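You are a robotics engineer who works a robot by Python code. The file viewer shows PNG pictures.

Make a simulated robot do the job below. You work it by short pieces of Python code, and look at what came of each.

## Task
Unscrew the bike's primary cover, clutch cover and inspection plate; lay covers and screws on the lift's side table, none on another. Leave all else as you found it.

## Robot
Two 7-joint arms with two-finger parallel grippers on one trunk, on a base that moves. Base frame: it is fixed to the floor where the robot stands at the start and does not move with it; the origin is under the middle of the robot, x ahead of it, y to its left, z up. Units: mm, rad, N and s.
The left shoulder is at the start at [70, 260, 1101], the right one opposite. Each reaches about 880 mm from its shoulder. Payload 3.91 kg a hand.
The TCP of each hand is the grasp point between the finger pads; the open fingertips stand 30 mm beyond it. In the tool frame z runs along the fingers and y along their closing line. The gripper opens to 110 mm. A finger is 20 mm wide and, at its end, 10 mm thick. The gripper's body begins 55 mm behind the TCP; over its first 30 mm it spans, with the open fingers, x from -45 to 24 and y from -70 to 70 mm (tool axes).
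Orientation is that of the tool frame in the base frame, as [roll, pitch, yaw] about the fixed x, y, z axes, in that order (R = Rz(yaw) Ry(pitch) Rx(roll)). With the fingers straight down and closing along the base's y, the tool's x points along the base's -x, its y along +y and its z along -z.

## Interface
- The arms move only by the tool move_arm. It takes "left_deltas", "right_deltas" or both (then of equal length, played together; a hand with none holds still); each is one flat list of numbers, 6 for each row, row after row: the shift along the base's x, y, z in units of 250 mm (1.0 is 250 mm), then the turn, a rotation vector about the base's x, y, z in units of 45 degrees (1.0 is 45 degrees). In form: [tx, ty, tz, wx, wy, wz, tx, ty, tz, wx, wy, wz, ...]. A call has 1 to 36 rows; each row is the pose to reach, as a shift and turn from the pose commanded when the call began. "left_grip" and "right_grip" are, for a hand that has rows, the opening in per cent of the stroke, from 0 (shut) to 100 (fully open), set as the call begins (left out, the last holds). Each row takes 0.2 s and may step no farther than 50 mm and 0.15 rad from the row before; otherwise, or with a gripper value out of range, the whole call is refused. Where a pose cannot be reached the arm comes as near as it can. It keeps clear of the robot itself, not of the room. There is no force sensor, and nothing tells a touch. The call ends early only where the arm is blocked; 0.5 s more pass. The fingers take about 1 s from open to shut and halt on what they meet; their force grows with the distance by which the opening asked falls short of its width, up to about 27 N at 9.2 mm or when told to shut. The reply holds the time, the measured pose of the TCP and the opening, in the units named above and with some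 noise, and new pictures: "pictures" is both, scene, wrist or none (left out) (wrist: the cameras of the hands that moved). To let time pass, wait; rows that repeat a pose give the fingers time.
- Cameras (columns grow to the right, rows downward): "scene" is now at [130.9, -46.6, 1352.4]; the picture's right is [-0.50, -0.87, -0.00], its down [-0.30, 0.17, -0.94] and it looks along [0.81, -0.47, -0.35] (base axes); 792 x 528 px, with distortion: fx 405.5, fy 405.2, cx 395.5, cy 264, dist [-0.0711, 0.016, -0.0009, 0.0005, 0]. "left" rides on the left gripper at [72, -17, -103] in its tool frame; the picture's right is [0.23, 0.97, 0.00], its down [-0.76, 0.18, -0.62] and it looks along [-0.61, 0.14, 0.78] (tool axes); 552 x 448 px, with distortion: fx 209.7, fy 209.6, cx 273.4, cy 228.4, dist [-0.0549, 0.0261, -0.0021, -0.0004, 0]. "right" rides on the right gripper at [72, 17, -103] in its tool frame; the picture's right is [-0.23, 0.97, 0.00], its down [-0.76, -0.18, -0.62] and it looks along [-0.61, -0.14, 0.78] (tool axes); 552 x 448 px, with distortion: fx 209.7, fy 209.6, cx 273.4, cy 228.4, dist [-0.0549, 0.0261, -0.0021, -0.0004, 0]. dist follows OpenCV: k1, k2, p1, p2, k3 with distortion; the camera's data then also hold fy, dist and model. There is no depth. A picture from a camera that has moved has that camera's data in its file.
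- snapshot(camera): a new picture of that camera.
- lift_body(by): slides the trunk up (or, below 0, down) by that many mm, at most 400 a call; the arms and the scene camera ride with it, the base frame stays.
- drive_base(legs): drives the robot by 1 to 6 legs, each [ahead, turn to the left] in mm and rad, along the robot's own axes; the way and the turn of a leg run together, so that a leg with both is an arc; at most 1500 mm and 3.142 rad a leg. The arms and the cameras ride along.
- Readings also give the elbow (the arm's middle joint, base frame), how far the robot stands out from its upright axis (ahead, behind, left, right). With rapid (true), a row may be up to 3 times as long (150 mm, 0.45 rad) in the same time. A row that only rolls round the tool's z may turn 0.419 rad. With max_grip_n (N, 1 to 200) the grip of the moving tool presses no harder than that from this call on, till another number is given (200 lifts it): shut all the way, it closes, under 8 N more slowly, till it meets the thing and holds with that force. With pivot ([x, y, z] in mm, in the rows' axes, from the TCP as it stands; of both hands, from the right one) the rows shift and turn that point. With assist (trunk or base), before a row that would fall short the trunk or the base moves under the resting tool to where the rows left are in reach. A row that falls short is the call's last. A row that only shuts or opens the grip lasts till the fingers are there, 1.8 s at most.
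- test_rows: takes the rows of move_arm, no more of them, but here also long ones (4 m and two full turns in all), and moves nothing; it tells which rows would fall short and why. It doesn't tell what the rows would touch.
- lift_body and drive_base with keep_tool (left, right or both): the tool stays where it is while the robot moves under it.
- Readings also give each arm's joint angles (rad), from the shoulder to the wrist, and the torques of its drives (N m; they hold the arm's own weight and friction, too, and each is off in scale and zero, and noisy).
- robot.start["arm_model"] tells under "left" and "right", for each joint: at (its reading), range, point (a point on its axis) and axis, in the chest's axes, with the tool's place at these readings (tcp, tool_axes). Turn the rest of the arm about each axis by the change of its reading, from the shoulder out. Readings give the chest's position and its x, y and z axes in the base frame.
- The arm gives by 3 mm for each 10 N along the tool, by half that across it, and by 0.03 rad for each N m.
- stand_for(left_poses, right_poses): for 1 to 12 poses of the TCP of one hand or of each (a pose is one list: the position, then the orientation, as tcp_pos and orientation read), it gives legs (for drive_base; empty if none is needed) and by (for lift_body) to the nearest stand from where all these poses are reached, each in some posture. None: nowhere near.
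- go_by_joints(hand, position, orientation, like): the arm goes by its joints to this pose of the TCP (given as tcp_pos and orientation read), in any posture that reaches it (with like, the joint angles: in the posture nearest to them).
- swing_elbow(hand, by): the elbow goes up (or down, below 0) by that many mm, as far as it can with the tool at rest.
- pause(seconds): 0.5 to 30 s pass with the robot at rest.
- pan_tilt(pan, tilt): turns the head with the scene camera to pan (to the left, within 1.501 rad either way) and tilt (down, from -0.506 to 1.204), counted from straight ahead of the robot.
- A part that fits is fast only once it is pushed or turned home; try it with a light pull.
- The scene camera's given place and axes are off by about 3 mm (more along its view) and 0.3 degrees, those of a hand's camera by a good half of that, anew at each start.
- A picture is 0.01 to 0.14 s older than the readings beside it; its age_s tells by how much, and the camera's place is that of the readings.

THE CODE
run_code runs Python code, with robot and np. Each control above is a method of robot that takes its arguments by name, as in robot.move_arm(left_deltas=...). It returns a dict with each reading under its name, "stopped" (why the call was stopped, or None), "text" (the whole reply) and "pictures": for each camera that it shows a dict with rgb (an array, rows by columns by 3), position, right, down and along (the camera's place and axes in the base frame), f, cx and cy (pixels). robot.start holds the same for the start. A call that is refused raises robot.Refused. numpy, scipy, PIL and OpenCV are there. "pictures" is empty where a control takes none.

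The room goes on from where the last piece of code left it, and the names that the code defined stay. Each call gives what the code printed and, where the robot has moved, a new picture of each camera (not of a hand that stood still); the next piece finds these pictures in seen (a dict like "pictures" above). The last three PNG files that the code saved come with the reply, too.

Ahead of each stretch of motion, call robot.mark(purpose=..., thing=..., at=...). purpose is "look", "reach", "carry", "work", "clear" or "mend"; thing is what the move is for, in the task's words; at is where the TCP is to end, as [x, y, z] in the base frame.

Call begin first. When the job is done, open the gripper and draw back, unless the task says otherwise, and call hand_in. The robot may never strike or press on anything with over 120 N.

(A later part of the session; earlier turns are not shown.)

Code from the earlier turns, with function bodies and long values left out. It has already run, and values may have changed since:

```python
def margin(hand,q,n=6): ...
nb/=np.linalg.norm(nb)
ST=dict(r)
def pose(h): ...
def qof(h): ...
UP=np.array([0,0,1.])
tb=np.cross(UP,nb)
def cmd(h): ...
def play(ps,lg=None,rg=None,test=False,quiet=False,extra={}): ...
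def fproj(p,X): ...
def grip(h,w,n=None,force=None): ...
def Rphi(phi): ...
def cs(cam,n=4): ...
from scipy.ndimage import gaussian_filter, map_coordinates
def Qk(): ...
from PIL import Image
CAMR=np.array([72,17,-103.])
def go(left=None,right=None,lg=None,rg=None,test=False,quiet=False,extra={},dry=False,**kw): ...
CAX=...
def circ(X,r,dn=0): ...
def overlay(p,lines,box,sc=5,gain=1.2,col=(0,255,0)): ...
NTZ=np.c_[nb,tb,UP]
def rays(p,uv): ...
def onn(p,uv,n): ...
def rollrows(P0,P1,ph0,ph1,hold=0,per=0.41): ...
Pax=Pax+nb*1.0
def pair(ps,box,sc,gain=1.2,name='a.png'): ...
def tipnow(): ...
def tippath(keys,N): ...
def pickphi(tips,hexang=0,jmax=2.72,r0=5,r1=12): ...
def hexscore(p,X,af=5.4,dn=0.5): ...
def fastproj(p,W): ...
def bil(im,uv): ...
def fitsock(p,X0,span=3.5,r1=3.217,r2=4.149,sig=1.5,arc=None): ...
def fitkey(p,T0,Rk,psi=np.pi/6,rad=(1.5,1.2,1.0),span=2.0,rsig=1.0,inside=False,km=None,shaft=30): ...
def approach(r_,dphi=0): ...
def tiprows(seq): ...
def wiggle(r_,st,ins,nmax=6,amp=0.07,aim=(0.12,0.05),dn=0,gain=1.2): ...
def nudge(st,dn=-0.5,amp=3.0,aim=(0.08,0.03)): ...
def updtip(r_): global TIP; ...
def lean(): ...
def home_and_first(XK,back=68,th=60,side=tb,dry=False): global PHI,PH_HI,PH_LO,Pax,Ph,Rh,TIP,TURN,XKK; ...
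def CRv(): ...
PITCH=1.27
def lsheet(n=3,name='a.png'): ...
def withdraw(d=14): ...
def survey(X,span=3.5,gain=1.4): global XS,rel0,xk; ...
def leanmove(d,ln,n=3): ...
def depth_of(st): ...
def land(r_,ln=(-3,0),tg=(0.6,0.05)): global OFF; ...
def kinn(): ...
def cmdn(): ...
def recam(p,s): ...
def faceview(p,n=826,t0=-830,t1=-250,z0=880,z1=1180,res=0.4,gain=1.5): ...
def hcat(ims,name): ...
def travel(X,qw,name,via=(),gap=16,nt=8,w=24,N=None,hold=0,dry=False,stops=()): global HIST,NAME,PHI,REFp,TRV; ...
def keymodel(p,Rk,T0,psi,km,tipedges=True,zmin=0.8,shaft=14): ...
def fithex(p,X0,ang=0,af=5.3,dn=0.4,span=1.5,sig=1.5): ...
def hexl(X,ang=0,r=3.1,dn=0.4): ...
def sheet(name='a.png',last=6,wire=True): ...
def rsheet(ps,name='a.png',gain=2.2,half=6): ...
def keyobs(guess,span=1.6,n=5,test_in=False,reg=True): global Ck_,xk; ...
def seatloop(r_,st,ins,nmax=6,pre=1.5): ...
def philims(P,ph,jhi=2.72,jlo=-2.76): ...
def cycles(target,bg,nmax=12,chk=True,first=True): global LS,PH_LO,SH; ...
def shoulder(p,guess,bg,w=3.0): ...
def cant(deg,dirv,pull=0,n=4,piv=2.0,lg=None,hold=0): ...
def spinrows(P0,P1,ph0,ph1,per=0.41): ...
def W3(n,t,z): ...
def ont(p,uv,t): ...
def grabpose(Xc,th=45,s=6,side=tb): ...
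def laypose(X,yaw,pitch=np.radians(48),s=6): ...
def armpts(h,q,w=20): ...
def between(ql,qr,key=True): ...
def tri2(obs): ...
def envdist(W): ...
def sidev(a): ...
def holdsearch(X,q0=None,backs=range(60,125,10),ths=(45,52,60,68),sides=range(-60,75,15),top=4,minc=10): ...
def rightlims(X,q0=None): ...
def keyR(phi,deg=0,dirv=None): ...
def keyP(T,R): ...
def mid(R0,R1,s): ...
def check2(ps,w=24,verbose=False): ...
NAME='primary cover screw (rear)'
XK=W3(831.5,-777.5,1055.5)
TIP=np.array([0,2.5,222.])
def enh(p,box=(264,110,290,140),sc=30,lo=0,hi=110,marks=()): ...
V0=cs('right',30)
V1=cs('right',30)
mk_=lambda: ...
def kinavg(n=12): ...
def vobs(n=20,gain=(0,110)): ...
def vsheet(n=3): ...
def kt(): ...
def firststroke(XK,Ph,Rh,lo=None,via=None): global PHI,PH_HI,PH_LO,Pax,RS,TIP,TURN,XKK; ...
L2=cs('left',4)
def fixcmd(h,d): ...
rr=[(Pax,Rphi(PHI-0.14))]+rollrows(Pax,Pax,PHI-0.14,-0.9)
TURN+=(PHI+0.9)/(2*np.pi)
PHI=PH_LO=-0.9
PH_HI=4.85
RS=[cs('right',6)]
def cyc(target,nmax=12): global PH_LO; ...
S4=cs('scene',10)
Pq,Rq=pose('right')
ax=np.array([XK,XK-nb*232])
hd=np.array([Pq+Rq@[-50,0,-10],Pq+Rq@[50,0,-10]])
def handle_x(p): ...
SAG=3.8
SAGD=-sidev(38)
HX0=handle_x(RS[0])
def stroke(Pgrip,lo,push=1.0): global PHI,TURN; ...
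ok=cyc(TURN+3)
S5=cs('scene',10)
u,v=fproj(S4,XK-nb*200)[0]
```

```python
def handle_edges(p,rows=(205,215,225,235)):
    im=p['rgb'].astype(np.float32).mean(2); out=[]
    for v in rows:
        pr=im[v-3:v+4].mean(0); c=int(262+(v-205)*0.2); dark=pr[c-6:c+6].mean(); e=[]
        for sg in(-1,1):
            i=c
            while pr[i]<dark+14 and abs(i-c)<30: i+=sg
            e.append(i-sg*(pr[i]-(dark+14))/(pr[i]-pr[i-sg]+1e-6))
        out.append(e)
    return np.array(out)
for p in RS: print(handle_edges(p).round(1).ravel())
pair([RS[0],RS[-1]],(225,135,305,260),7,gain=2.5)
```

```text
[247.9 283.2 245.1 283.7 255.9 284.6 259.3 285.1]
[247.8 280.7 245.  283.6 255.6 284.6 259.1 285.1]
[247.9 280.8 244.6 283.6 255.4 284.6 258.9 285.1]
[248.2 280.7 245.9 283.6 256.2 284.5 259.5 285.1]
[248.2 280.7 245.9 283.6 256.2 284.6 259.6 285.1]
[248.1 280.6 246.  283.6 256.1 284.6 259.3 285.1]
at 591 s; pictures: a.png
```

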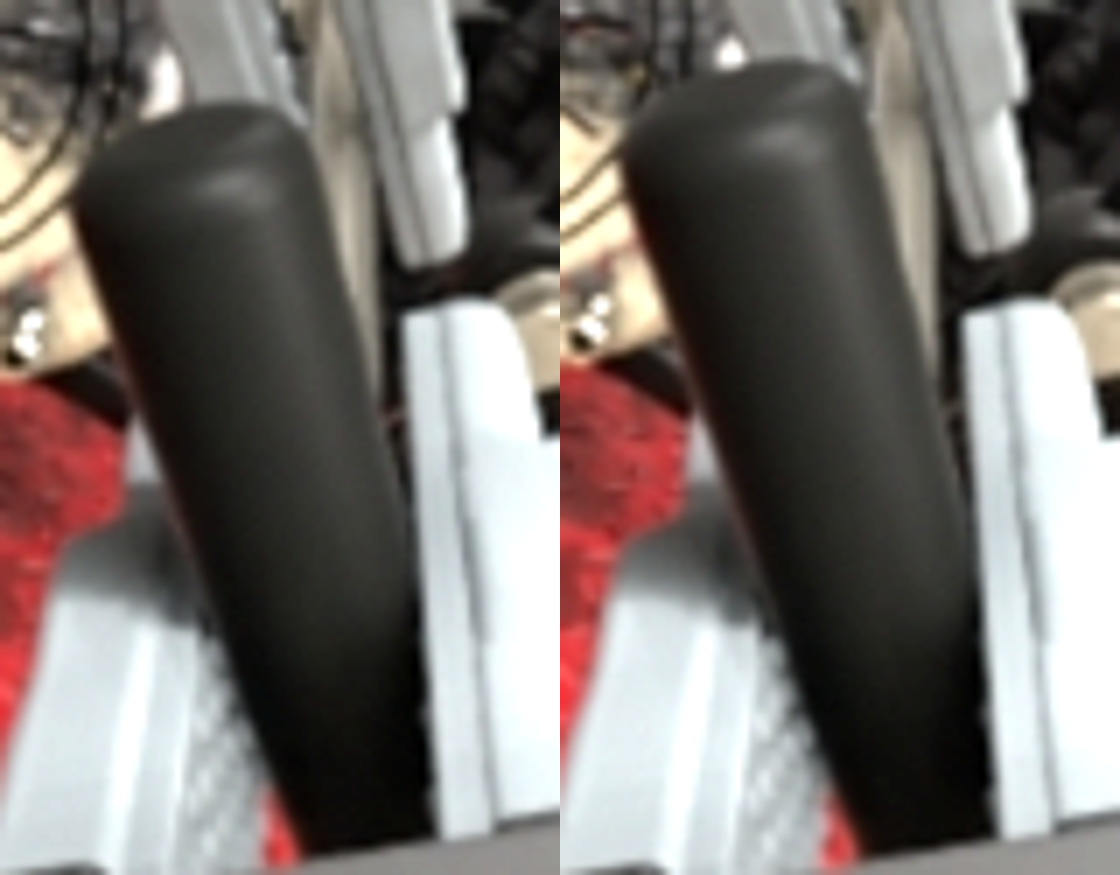

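```python
SAG=3.0
def drawrows(P0,ph0,ph1,d):
    n=int(max(np.ceil(abs(ph1-ph0)/0.41),np.ceil(d/0.9))); return [(P0-nb*d*i/n,Rphi(ph0+(ph1-ph0)*i/n)) for i in range(1,n+1)]
def laststroke(free=7.9,ph_end=0.8,pull2=3.6):
    global PHI,TURN
    t_end=TURN+1+(PHI-PH_LO)/(2*np.pi); lo=min(PH_LO+(t_end-free)*2*np.pi,PH_HI-0.5)
    if not stroke(Pax-nb*(1.0+TURN*PITCH),lo): return False
    P0=cmd('right')[0]; d=min(0.9*np.ceil((lo-PH_LO)/0.41),9); rr=drawrows(P0,lo,PH_LO,d); rr+=drawrows(rr[-1][0],PH_LO,ph_end,pull2)
    robot.mark(purpose='work',thing='draw the loose '+NAME+' out on the key',at=[float(v) for v in P0-nb*65])
    r=play({'right':rr},quiet=True); PHI=ph_end; print('drawn cmd',d+pull2,'tip',((kt()-XKK)@NTZ).round(1)); return not r['stopped']
ok=cyc(TURN+2); print(ok,TURN,[handle_edges(p)[2,0].round(1) for p in RS])
if ok and abs(handle_edges(RS[-1])[2,0]-256)<1.0:
    laststroke(); V5=cs('right',25)
    hcat([enh(V1,box=(264,112,290,144),sc=26,hi=130),enh(V5,box=(264,112,290,144),sc=26,hi=130)],'a.png')
```

```text
t 601.0 turns 6.28 off [-0.  -1.6 -0.7] elbow 844 1051 w 16.1 8.5 j7 2.452 -2.648 mg 0.65 lag [2.7 0.4 0.4] 
t 610.3 turns 7.28 off [-0.  -2.1 -0.9] elbow 848 1055 w 16.2 8.7 j7 2.471 -2.618 mg 0.65 lag [3.1 0.9 0.8] 
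True 7.284441324554669 [np.float32(255.9), np.float32(255.6), np.float32(255.4), np.float32(256.2), np.float32(256.2), np.float32(256.1), np.float32(256.3), np.float32(256.3)]
t 618.7 turns 7.9 off [-0.  -2.1 -0.9] elbow 846 966 w 16.0 8.4 j7 2.489 -0.424 mg 0.65 lag [ 2.  -0.1  1.7] drawn cmd 9.0 tip [-12.4   0.8   1.9]
at 621 s; pictures: scene, right, a.png
```

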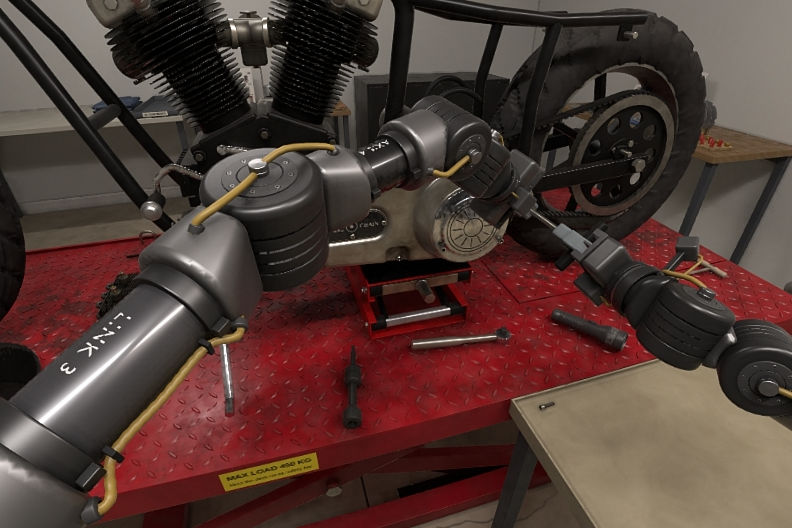

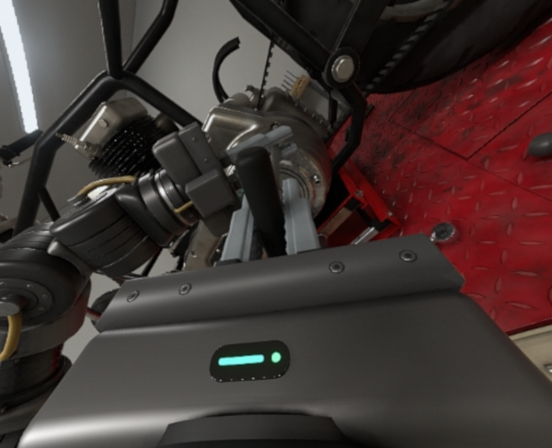

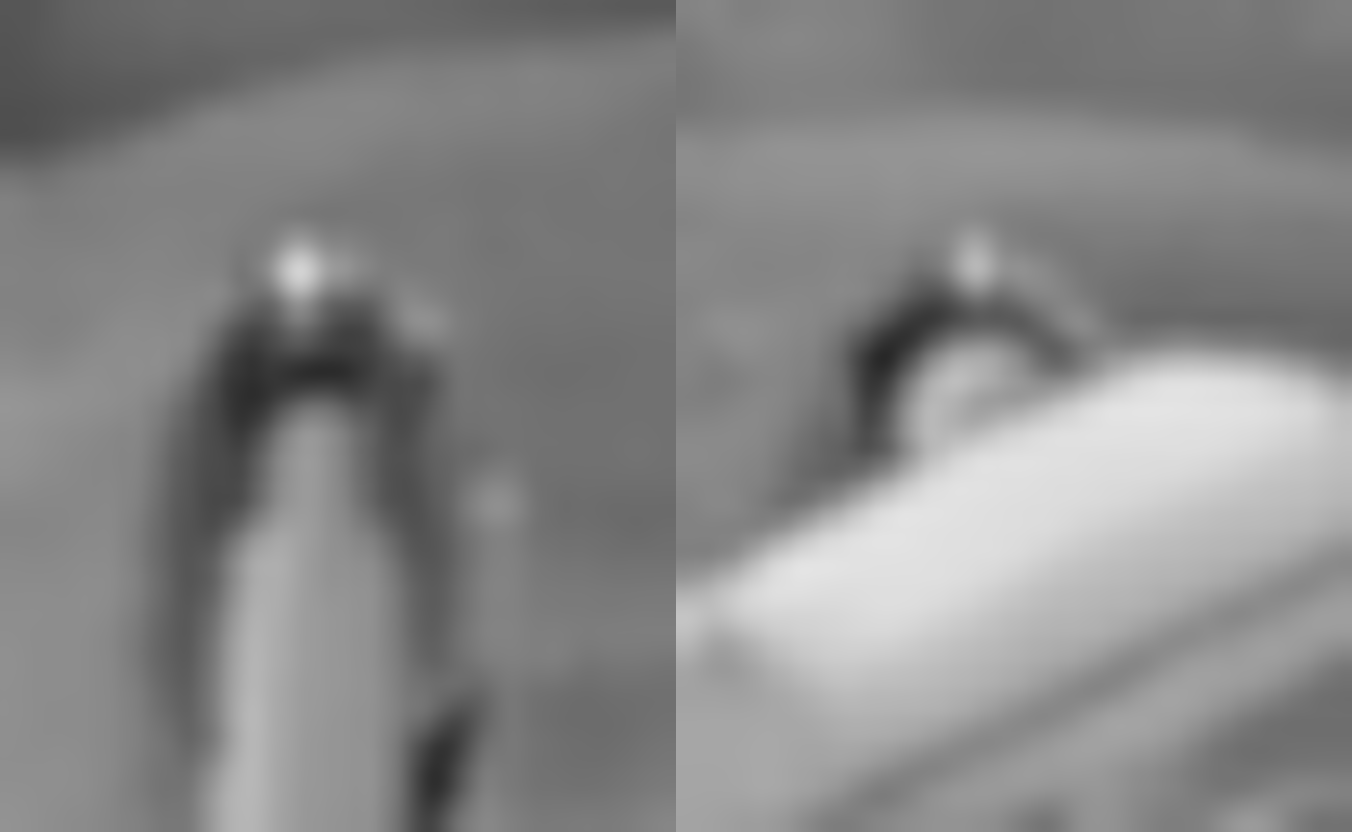

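```python
P0=cmd('right')[0]; rr=drawrows(P0,0.8,-0.8,3); rr+=drawrows(rr[-1][0],-0.8,0.8,3)
play({'right':rr},quiet=True); V6=cs('right',25); print('tip',((kt()-XKK)@NTZ).round(1))
hcat([enh(V5,box=(264,112,290,144),sc=26,hi=130),enh(V6,box=(264,112,290,144),sc=26,hi=130)],'a.png')
```

```text
tip [-18.6  -0.1   2.8]
at 624 s; pictures: scene, right, a.png
```

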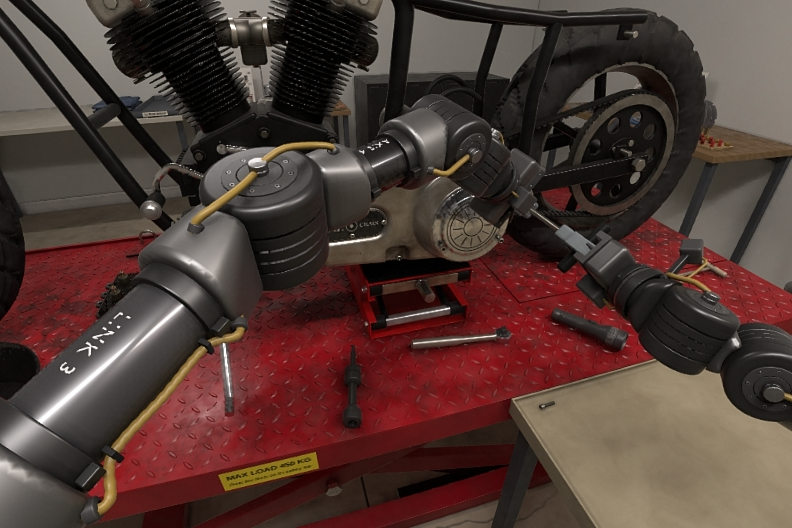

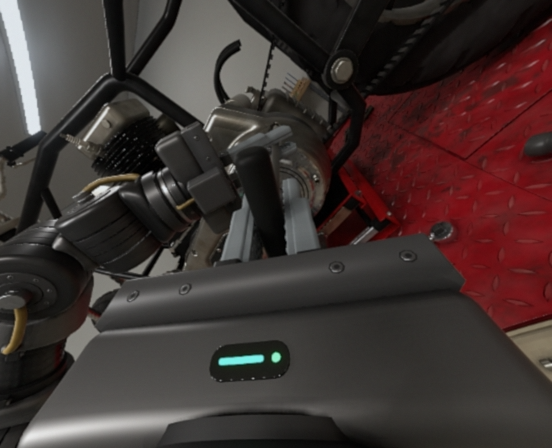

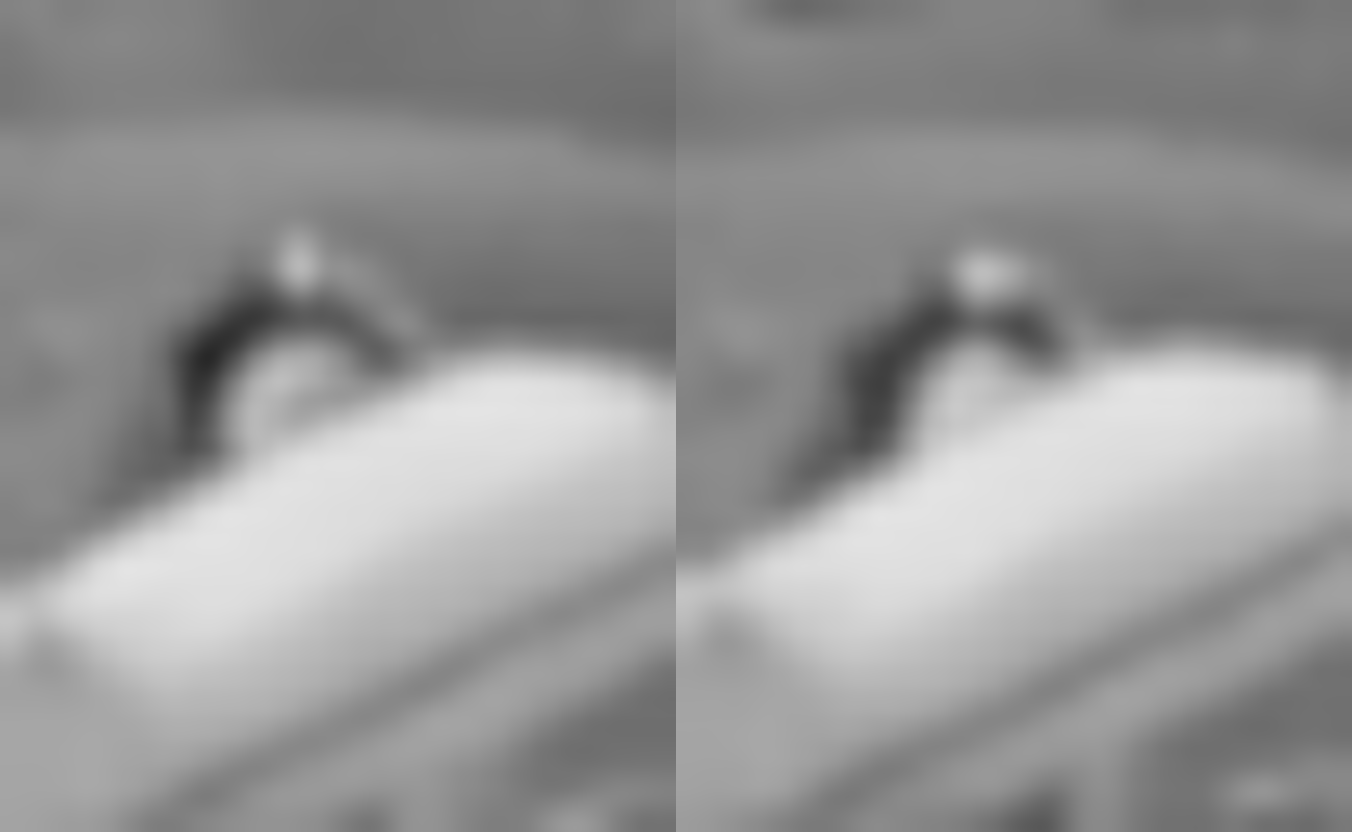

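```python
P0,R0=cmd('right'); play({'right':[(P0-nb*d,R0) for d in(1.5,4,8,14,21,28,34,38)]},quiet=True); V7=cs('right',15); L3=cs('left',6); print('tip',((kt()-XKK)@NTZ).round(1))
hcat([enh(V7,box=(264,112,290,144),sc=26,hi=160),overlay(L3,[],(235,70,335,200),6,gain=1.4)],'a.png')
```

```text
tip [-55.3   1.1   0.2]
at 625 s; pictures: scene, right, a.png
```

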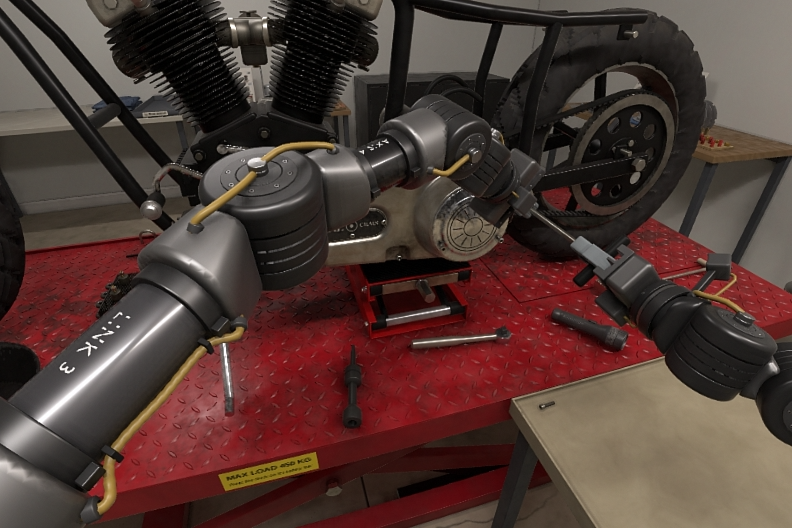

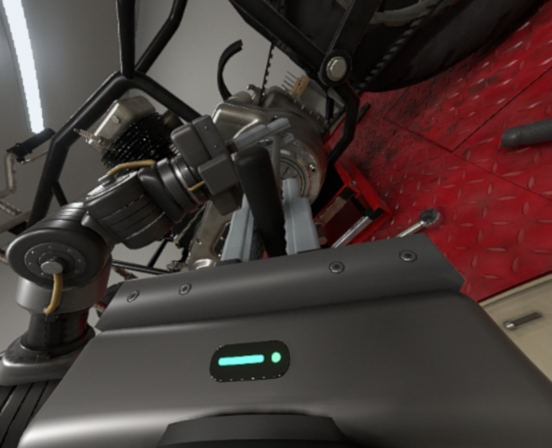

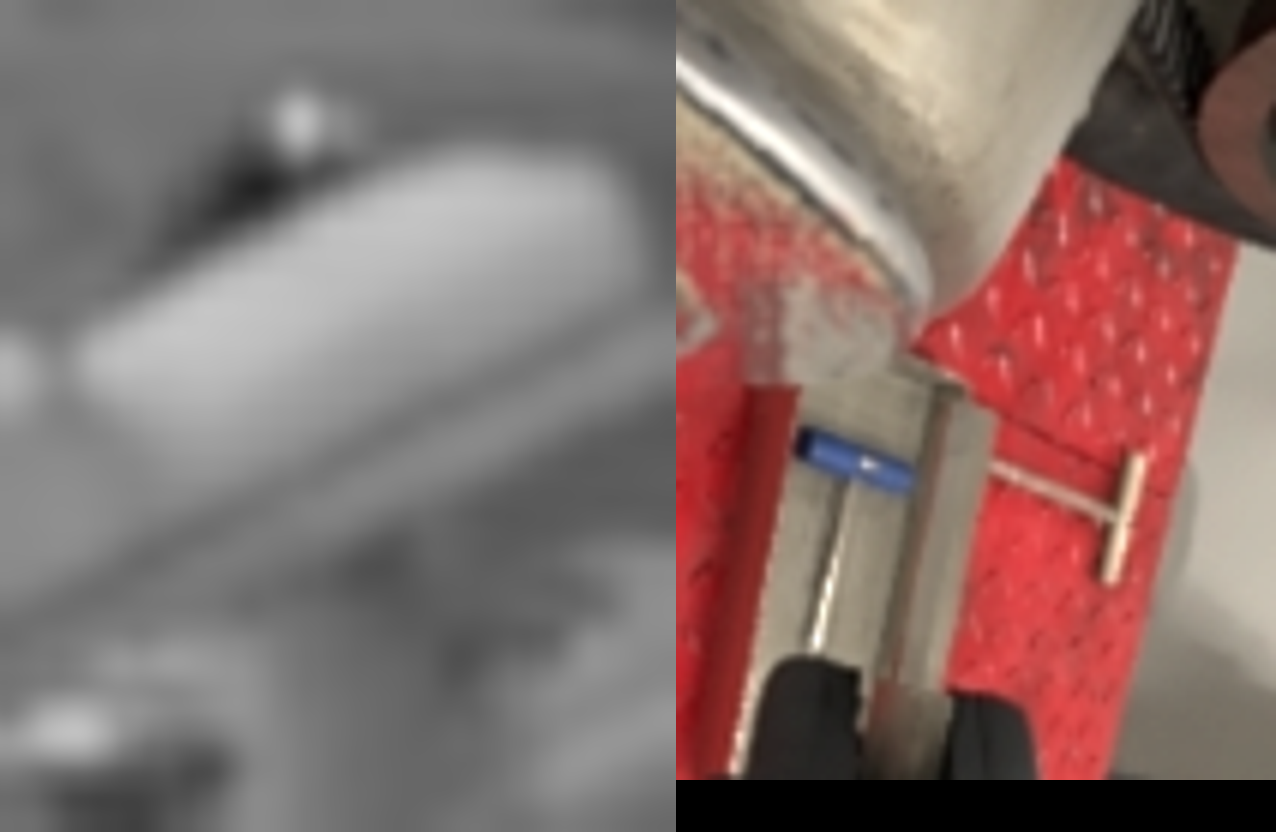

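```python
Pl,Rl=cmd('left'); robot.mark(purpose='mend',thing='find the loose '+NAME+' in its groove',at=[float(v) for v in Pl-Rl[:,2]*42])
play({'left':[(Pl,Rl)]+[(Pl-Rl[:,2]*d,Rl) for d in(8,26,42)]},lg=24,quiet=True); V8=cs('right',40); L4=cs('left',6)
hcat([enh(V0,box=(264,108,290,142),sc=26,hi=160),enh(V8,box=(264,108,290,142),sc=26,hi=160)],'a.png'); Image.fromarray(cs('scene',6)['rgb']).crop((330,170,720,420)).resize((1560,1000),Image.BICUBIC).save('b.png')
```

```text
at 627 s; pictures: scene, left, a.png, b.png
```

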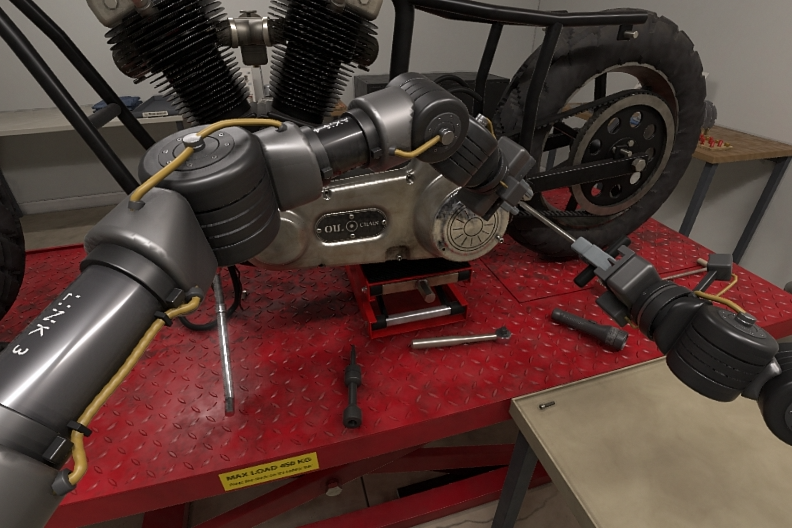

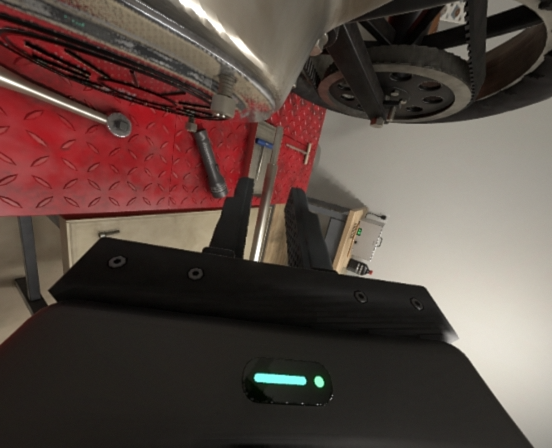

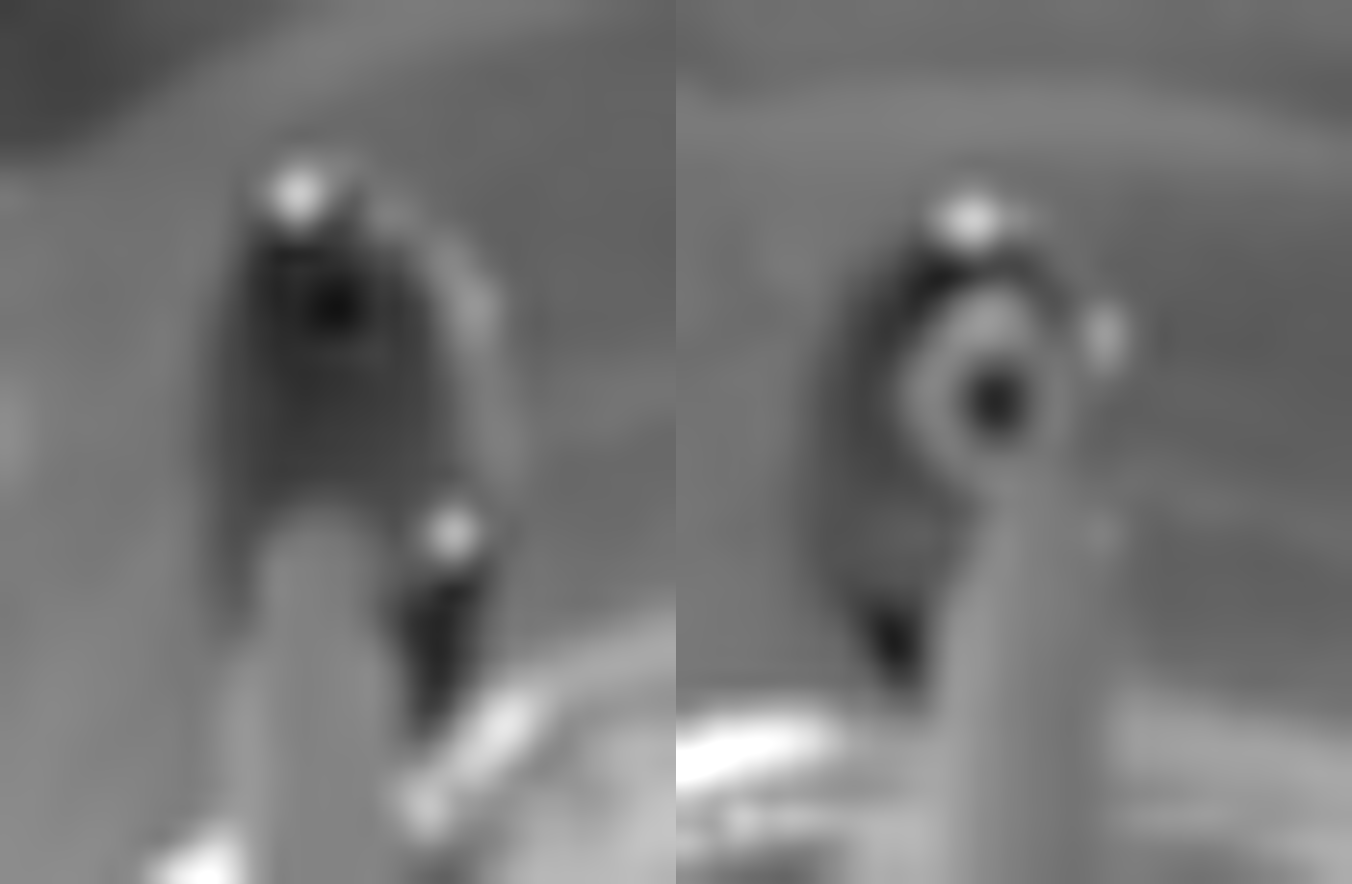

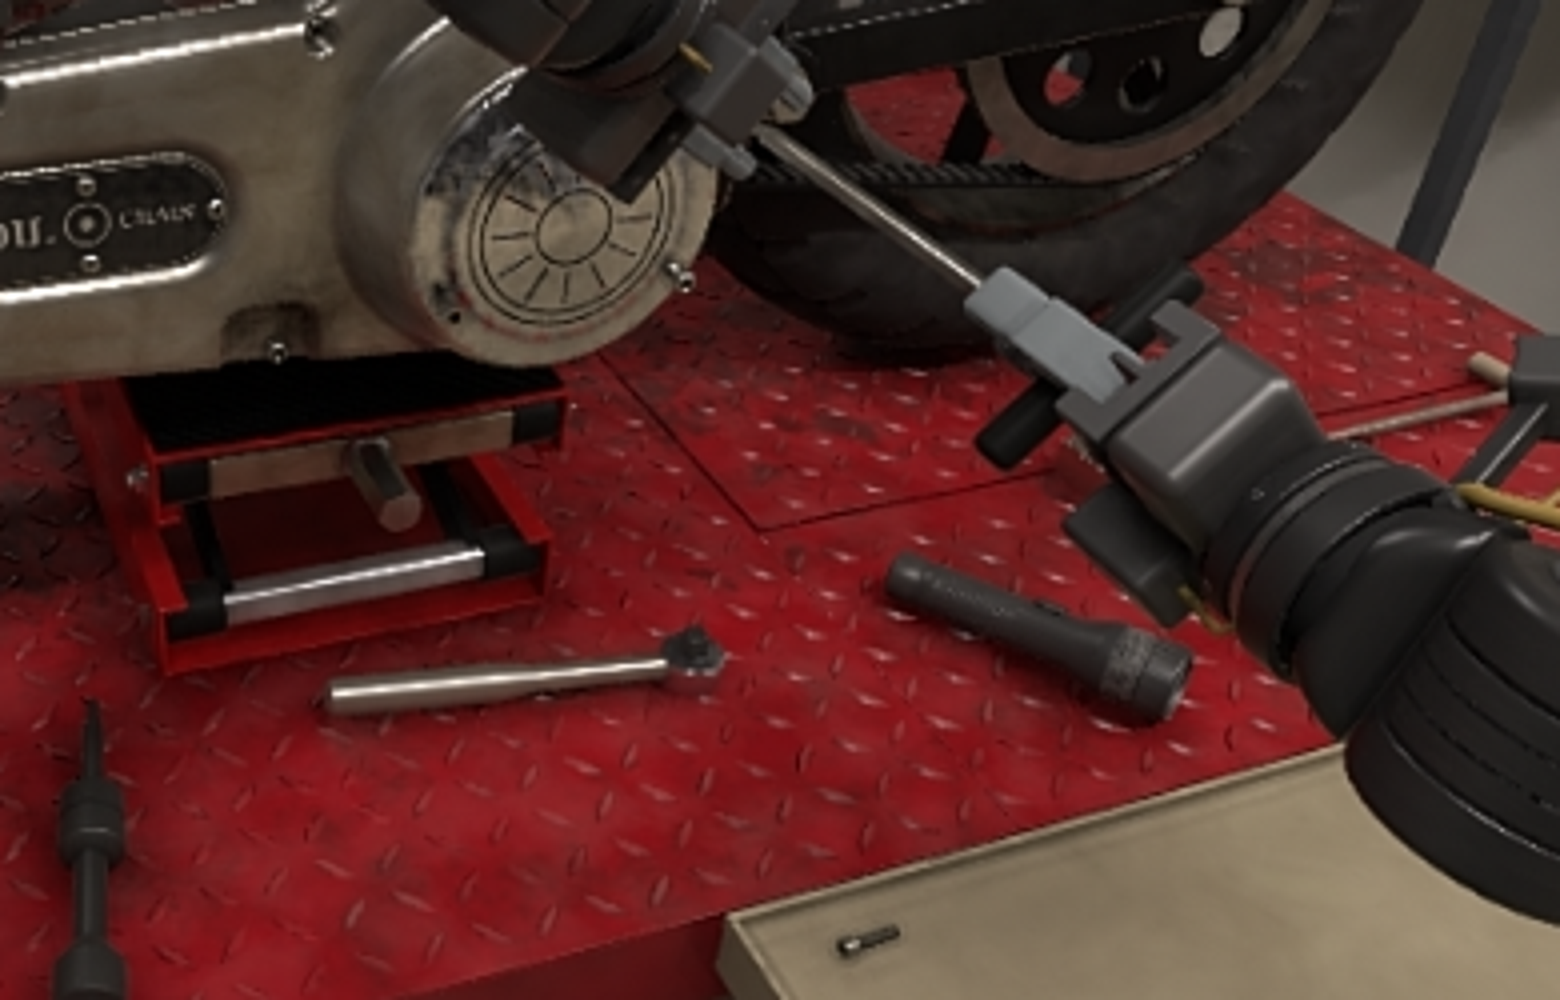

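```python
def settip(p,uv):
    global TIP
    Pq,Rq=pose('right'); d=Rq.T@rays(p,np.array([uv],float))[0]; C=Rq.T@(np.array(p['position'])-Pq); TIP=C+d*((222-C[2])/d[2]); return TIP
def leanR(phi,ln):
    a=np.hypot(*ln); R=keyR(phi,a,(tb*ln[0]+UP*ln[1])/max(a,1e-9)); return R@Qk().T
settip(V8,(277.7-0.5,128.4-0.5)); print('TIP',TIP.round(2))
for n_ in(802,807,812): print(n_,((onn(V8,np.array([[276.15-0.5,123.4-0.5]]),n_)[0]-XK)@NTZ).round(1))
XL=onn(V8,np.array([[276.15-0.5,123.4-0.5]]),807)[0]
lag=(tipnow()-kt()); print('lag',(lag@NTZ).round(1))
robot.mark(purpose='mend',thing='seat the key again in the loose '+NAME,at=[float(v) for v in XL-nb*222])
go(right=[keyP(XL-nb*11+lag*0.6,leanR(0.8,(-3,-2)))],n=4,quiet=True); V9=cs('right',30); print('kin',((kt()-XL)@NTZ).round(1))
hcat([enh(V9,box=(264,112,290,144),sc=26,hi=160,marks=[(circ(XL,4.75),(0,255,0)),(circ(kt(),2.7),(255,0,0))]),enh(V9,box=(264,112,290,144),sc=26,hi=160)],'a.png')
```

```text
TIP [ -0.73   5.04 222.  ]
802 [-29.5  -2.9  -1.3]
807 [-24.5  -2.1  -1.9]
812 [-19.5  -1.2  -2.4]
lag [-0.9 -0.2 -0.1]
kin [-13.1  -1.   -1.2]
at 628 s; pictures: scene, right, a.png
```

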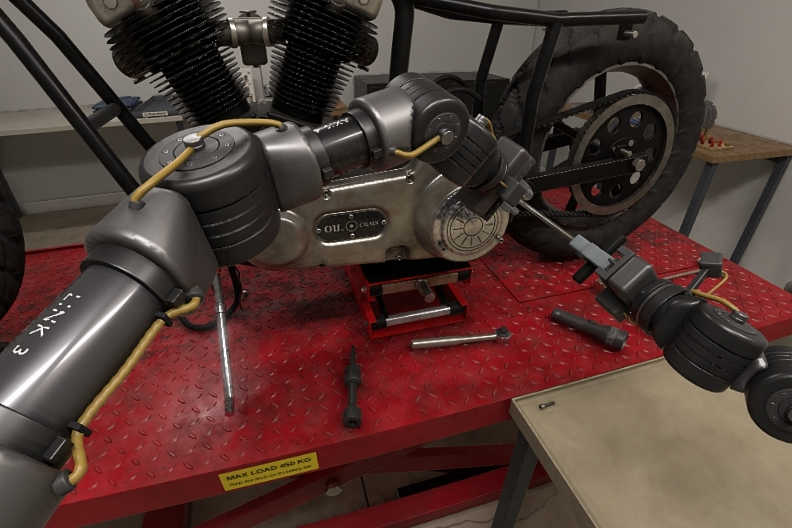

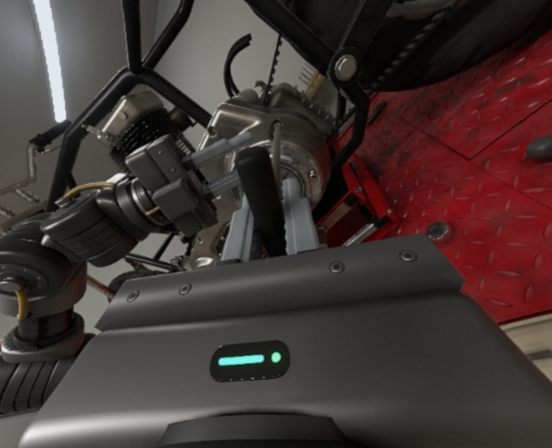

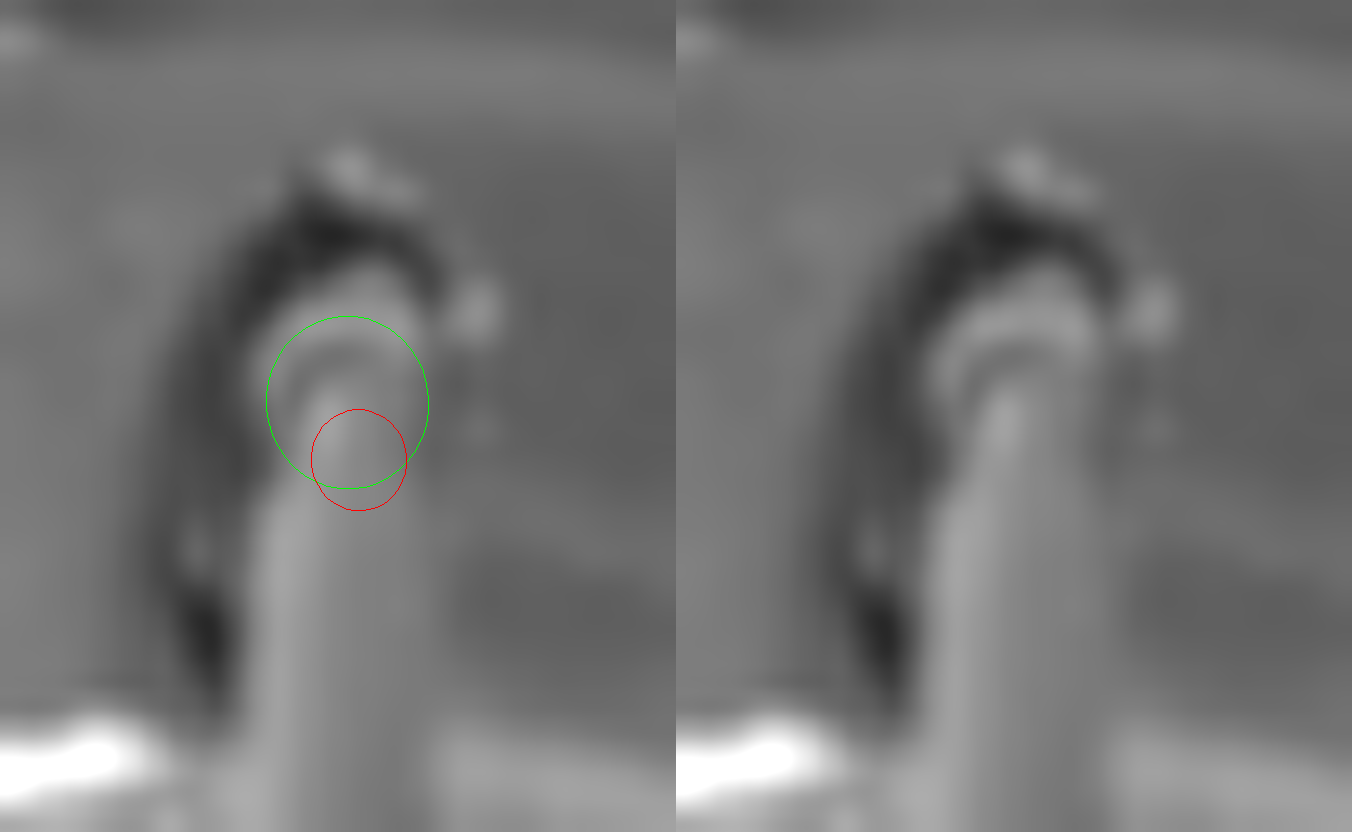

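```python
def imgshift(p,uv0,uv1,n): return onn(p,np.array([uv1],float),n)[0]-onn(p,np.array([uv0],float),n)[0]
B0=np.array([264,112])-0.5
settip(V9,B0+np.array([352,428])/26); print(TIP.round(2))
d=imgshift(V9,B0+np.array([352,428])/26,B0+np.array([339,398])/26,kt()@nb)
ray_=rays(V9,np.array([B0+np.array([339,398])/26]))[0]; ray_=ray_/(ray_@nb); print((d@NTZ).round(2),(ray_@NTZ).round(2))
tiprows([((d+ray_*s)@NTZ,0) for s in(6,11,14.5)]); V10=cs('right',30); print('kin',((kt()-XK)@NTZ).round(1),'cmd',((tipnow()-XK)@NTZ).round(1))
EB=dict(box=(264,112,290,144),sc=26,hi=160); hcat([enh(V9,**EB),enh(V10,**EB)],'a.png')
```

```text
[  1.04   5.03 222.  ]
[-0.   -0.95  1.46] [ 1.    0.25 -0.07]
kin [-25.1  -2.5   3.2] cmd [-21.5  -0.8  -0.4]
at 629 s; pictures: scene, right, a.png
```

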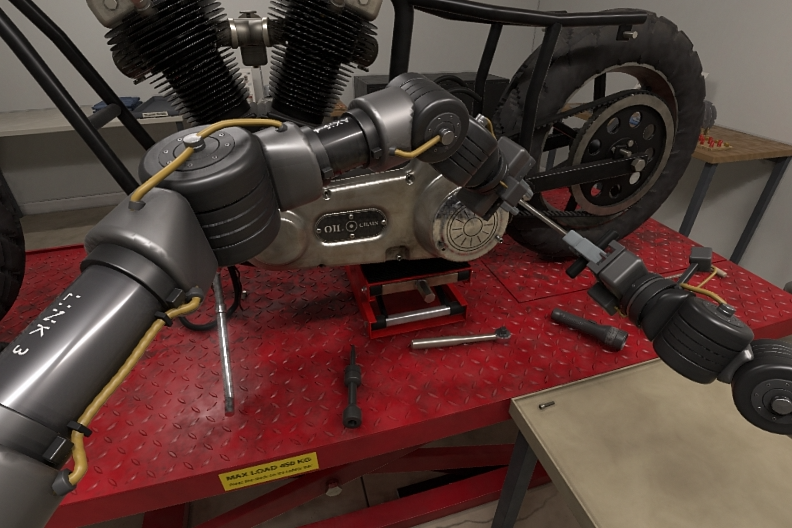

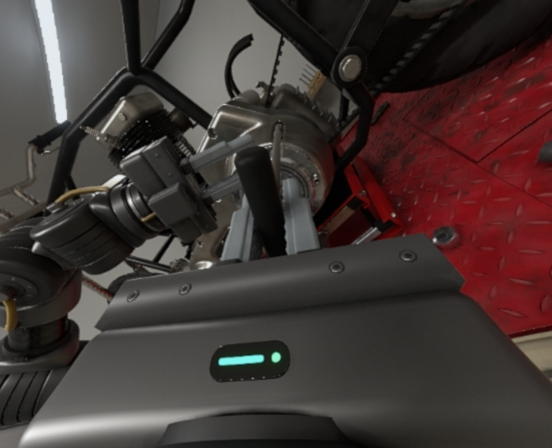

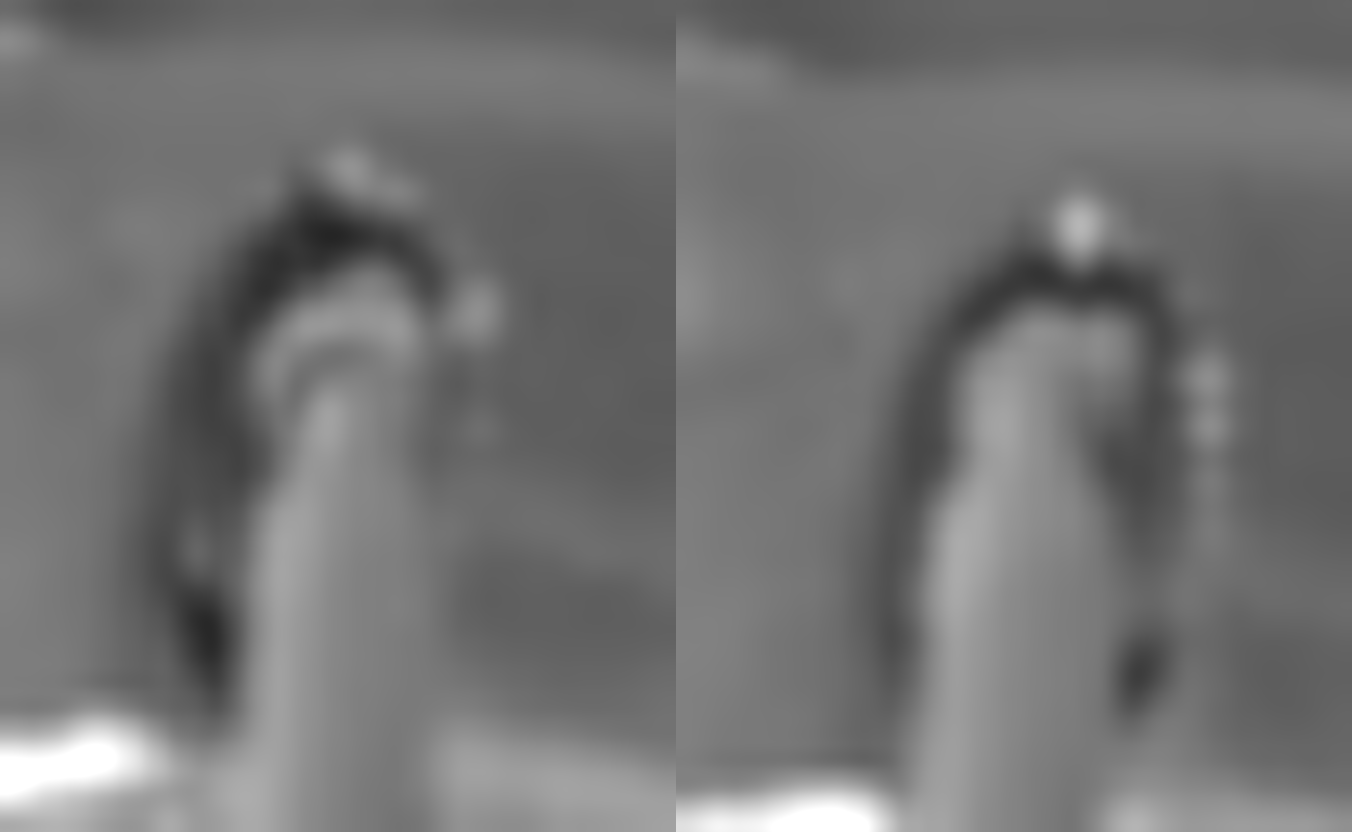

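```python
tiprows([([-1.6,-0.8,-0.6],0),([-1.6,-1.8,-1.8],0)]); V11=cs('right',30); print('kin',((kt()-XK)@NTZ).round(1),'cmd',((tipnow()-XK)@NTZ).round(1),ST['right_joint torques'])
hcat([enh(V10,**EB),enh(V11,**EB)],'a.png')
```

```text
kin [-25.6  -2.9  -0.6] cmd [-23.1  -2.6  -2.2] [22.27, 4.43, 9.65, 3.48, 3.06, 0.74, -0.03]
at 630 s; pictures: scene, right, a.png
```

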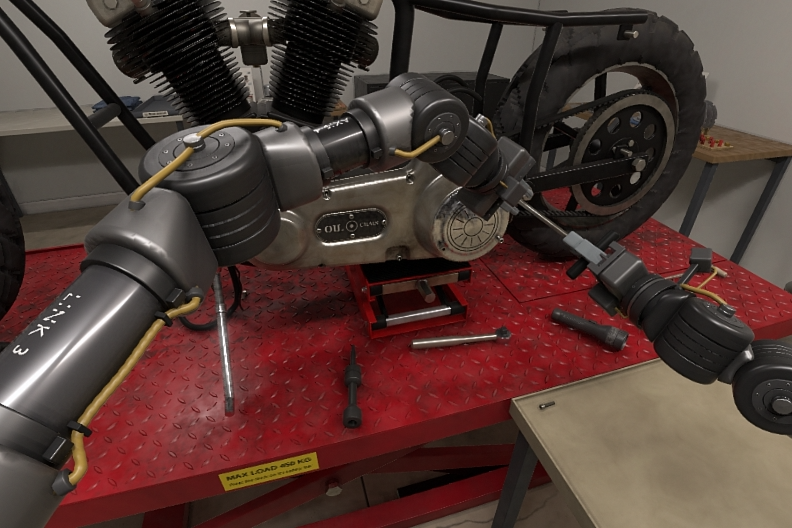

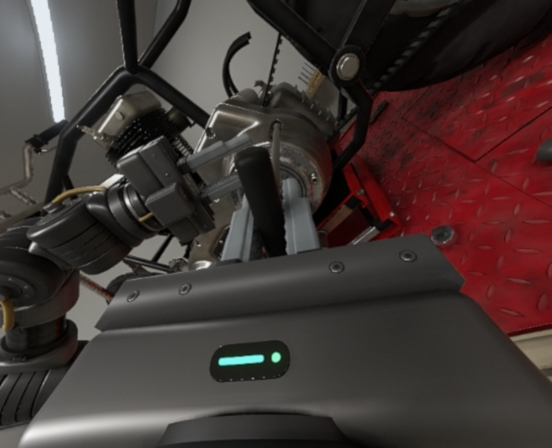

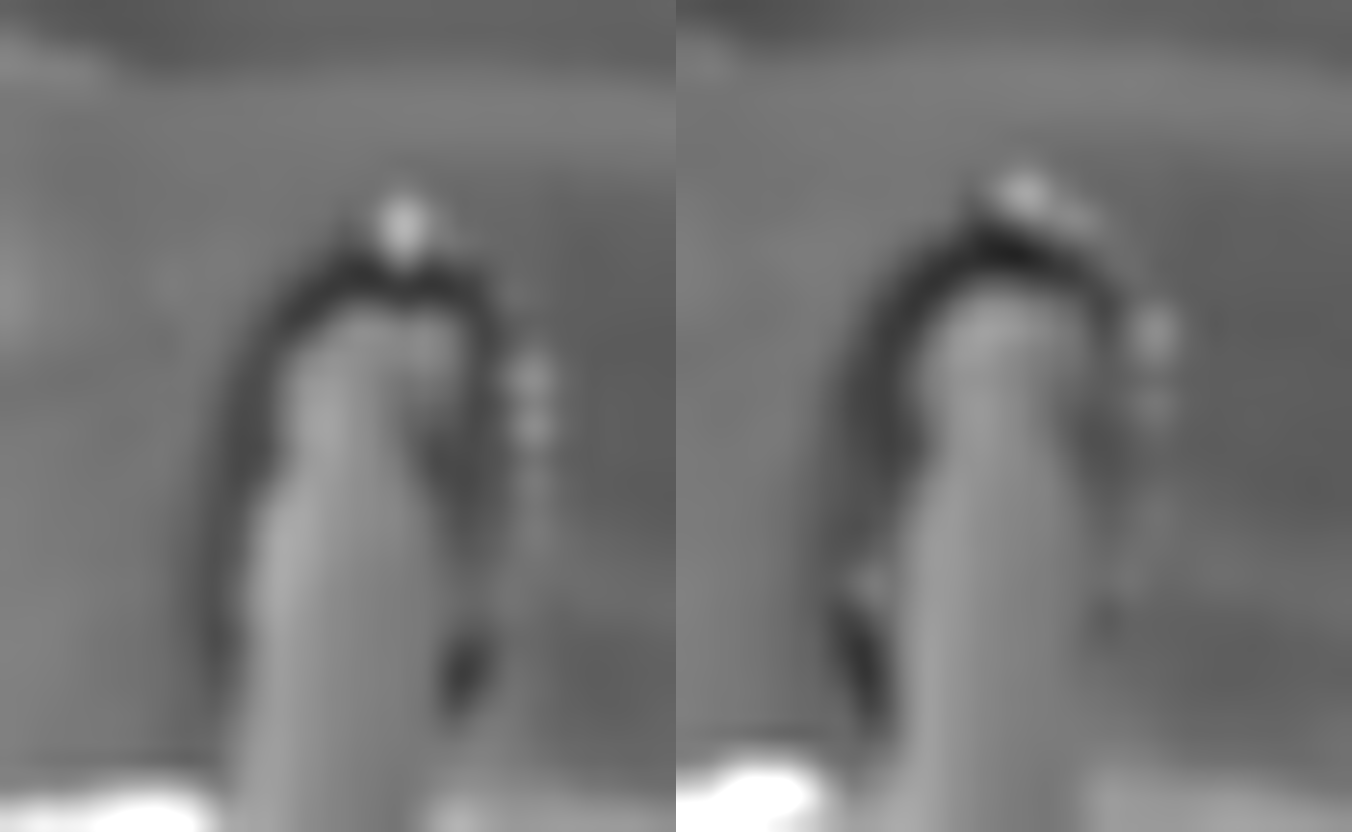

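```python
P,R=cmd('right'); T=P+R@TIP; rr=[]
for s in(0.25,0.5,0.75,1):
    Rn=leanR(0.8+0.52*s,(-3+1.5*s,-2+2.5*s)); rr.append((T+nb*0.5*s-Rn@TIP,Rn))
play({'right':rr},quiet=True); PHI=1.32; V12=cs('right',30); print('kin',((kt()-XK)@NTZ).round(1),'cmd',((tipnow()-XK)@NTZ).round(1),ST['right_joint torques'])
hcat([enh(V11,**EB),enh(V12,**EB)],'a.png')
```

```text
kin [-23.7  -2.8  -1.1] cmd [-22.6  -2.6  -2.2] [21.91, 3.64, 9.24, 3.36, 2.82, 0.76, 0.01]
at 631 s; pictures: scene, right, a.png
```

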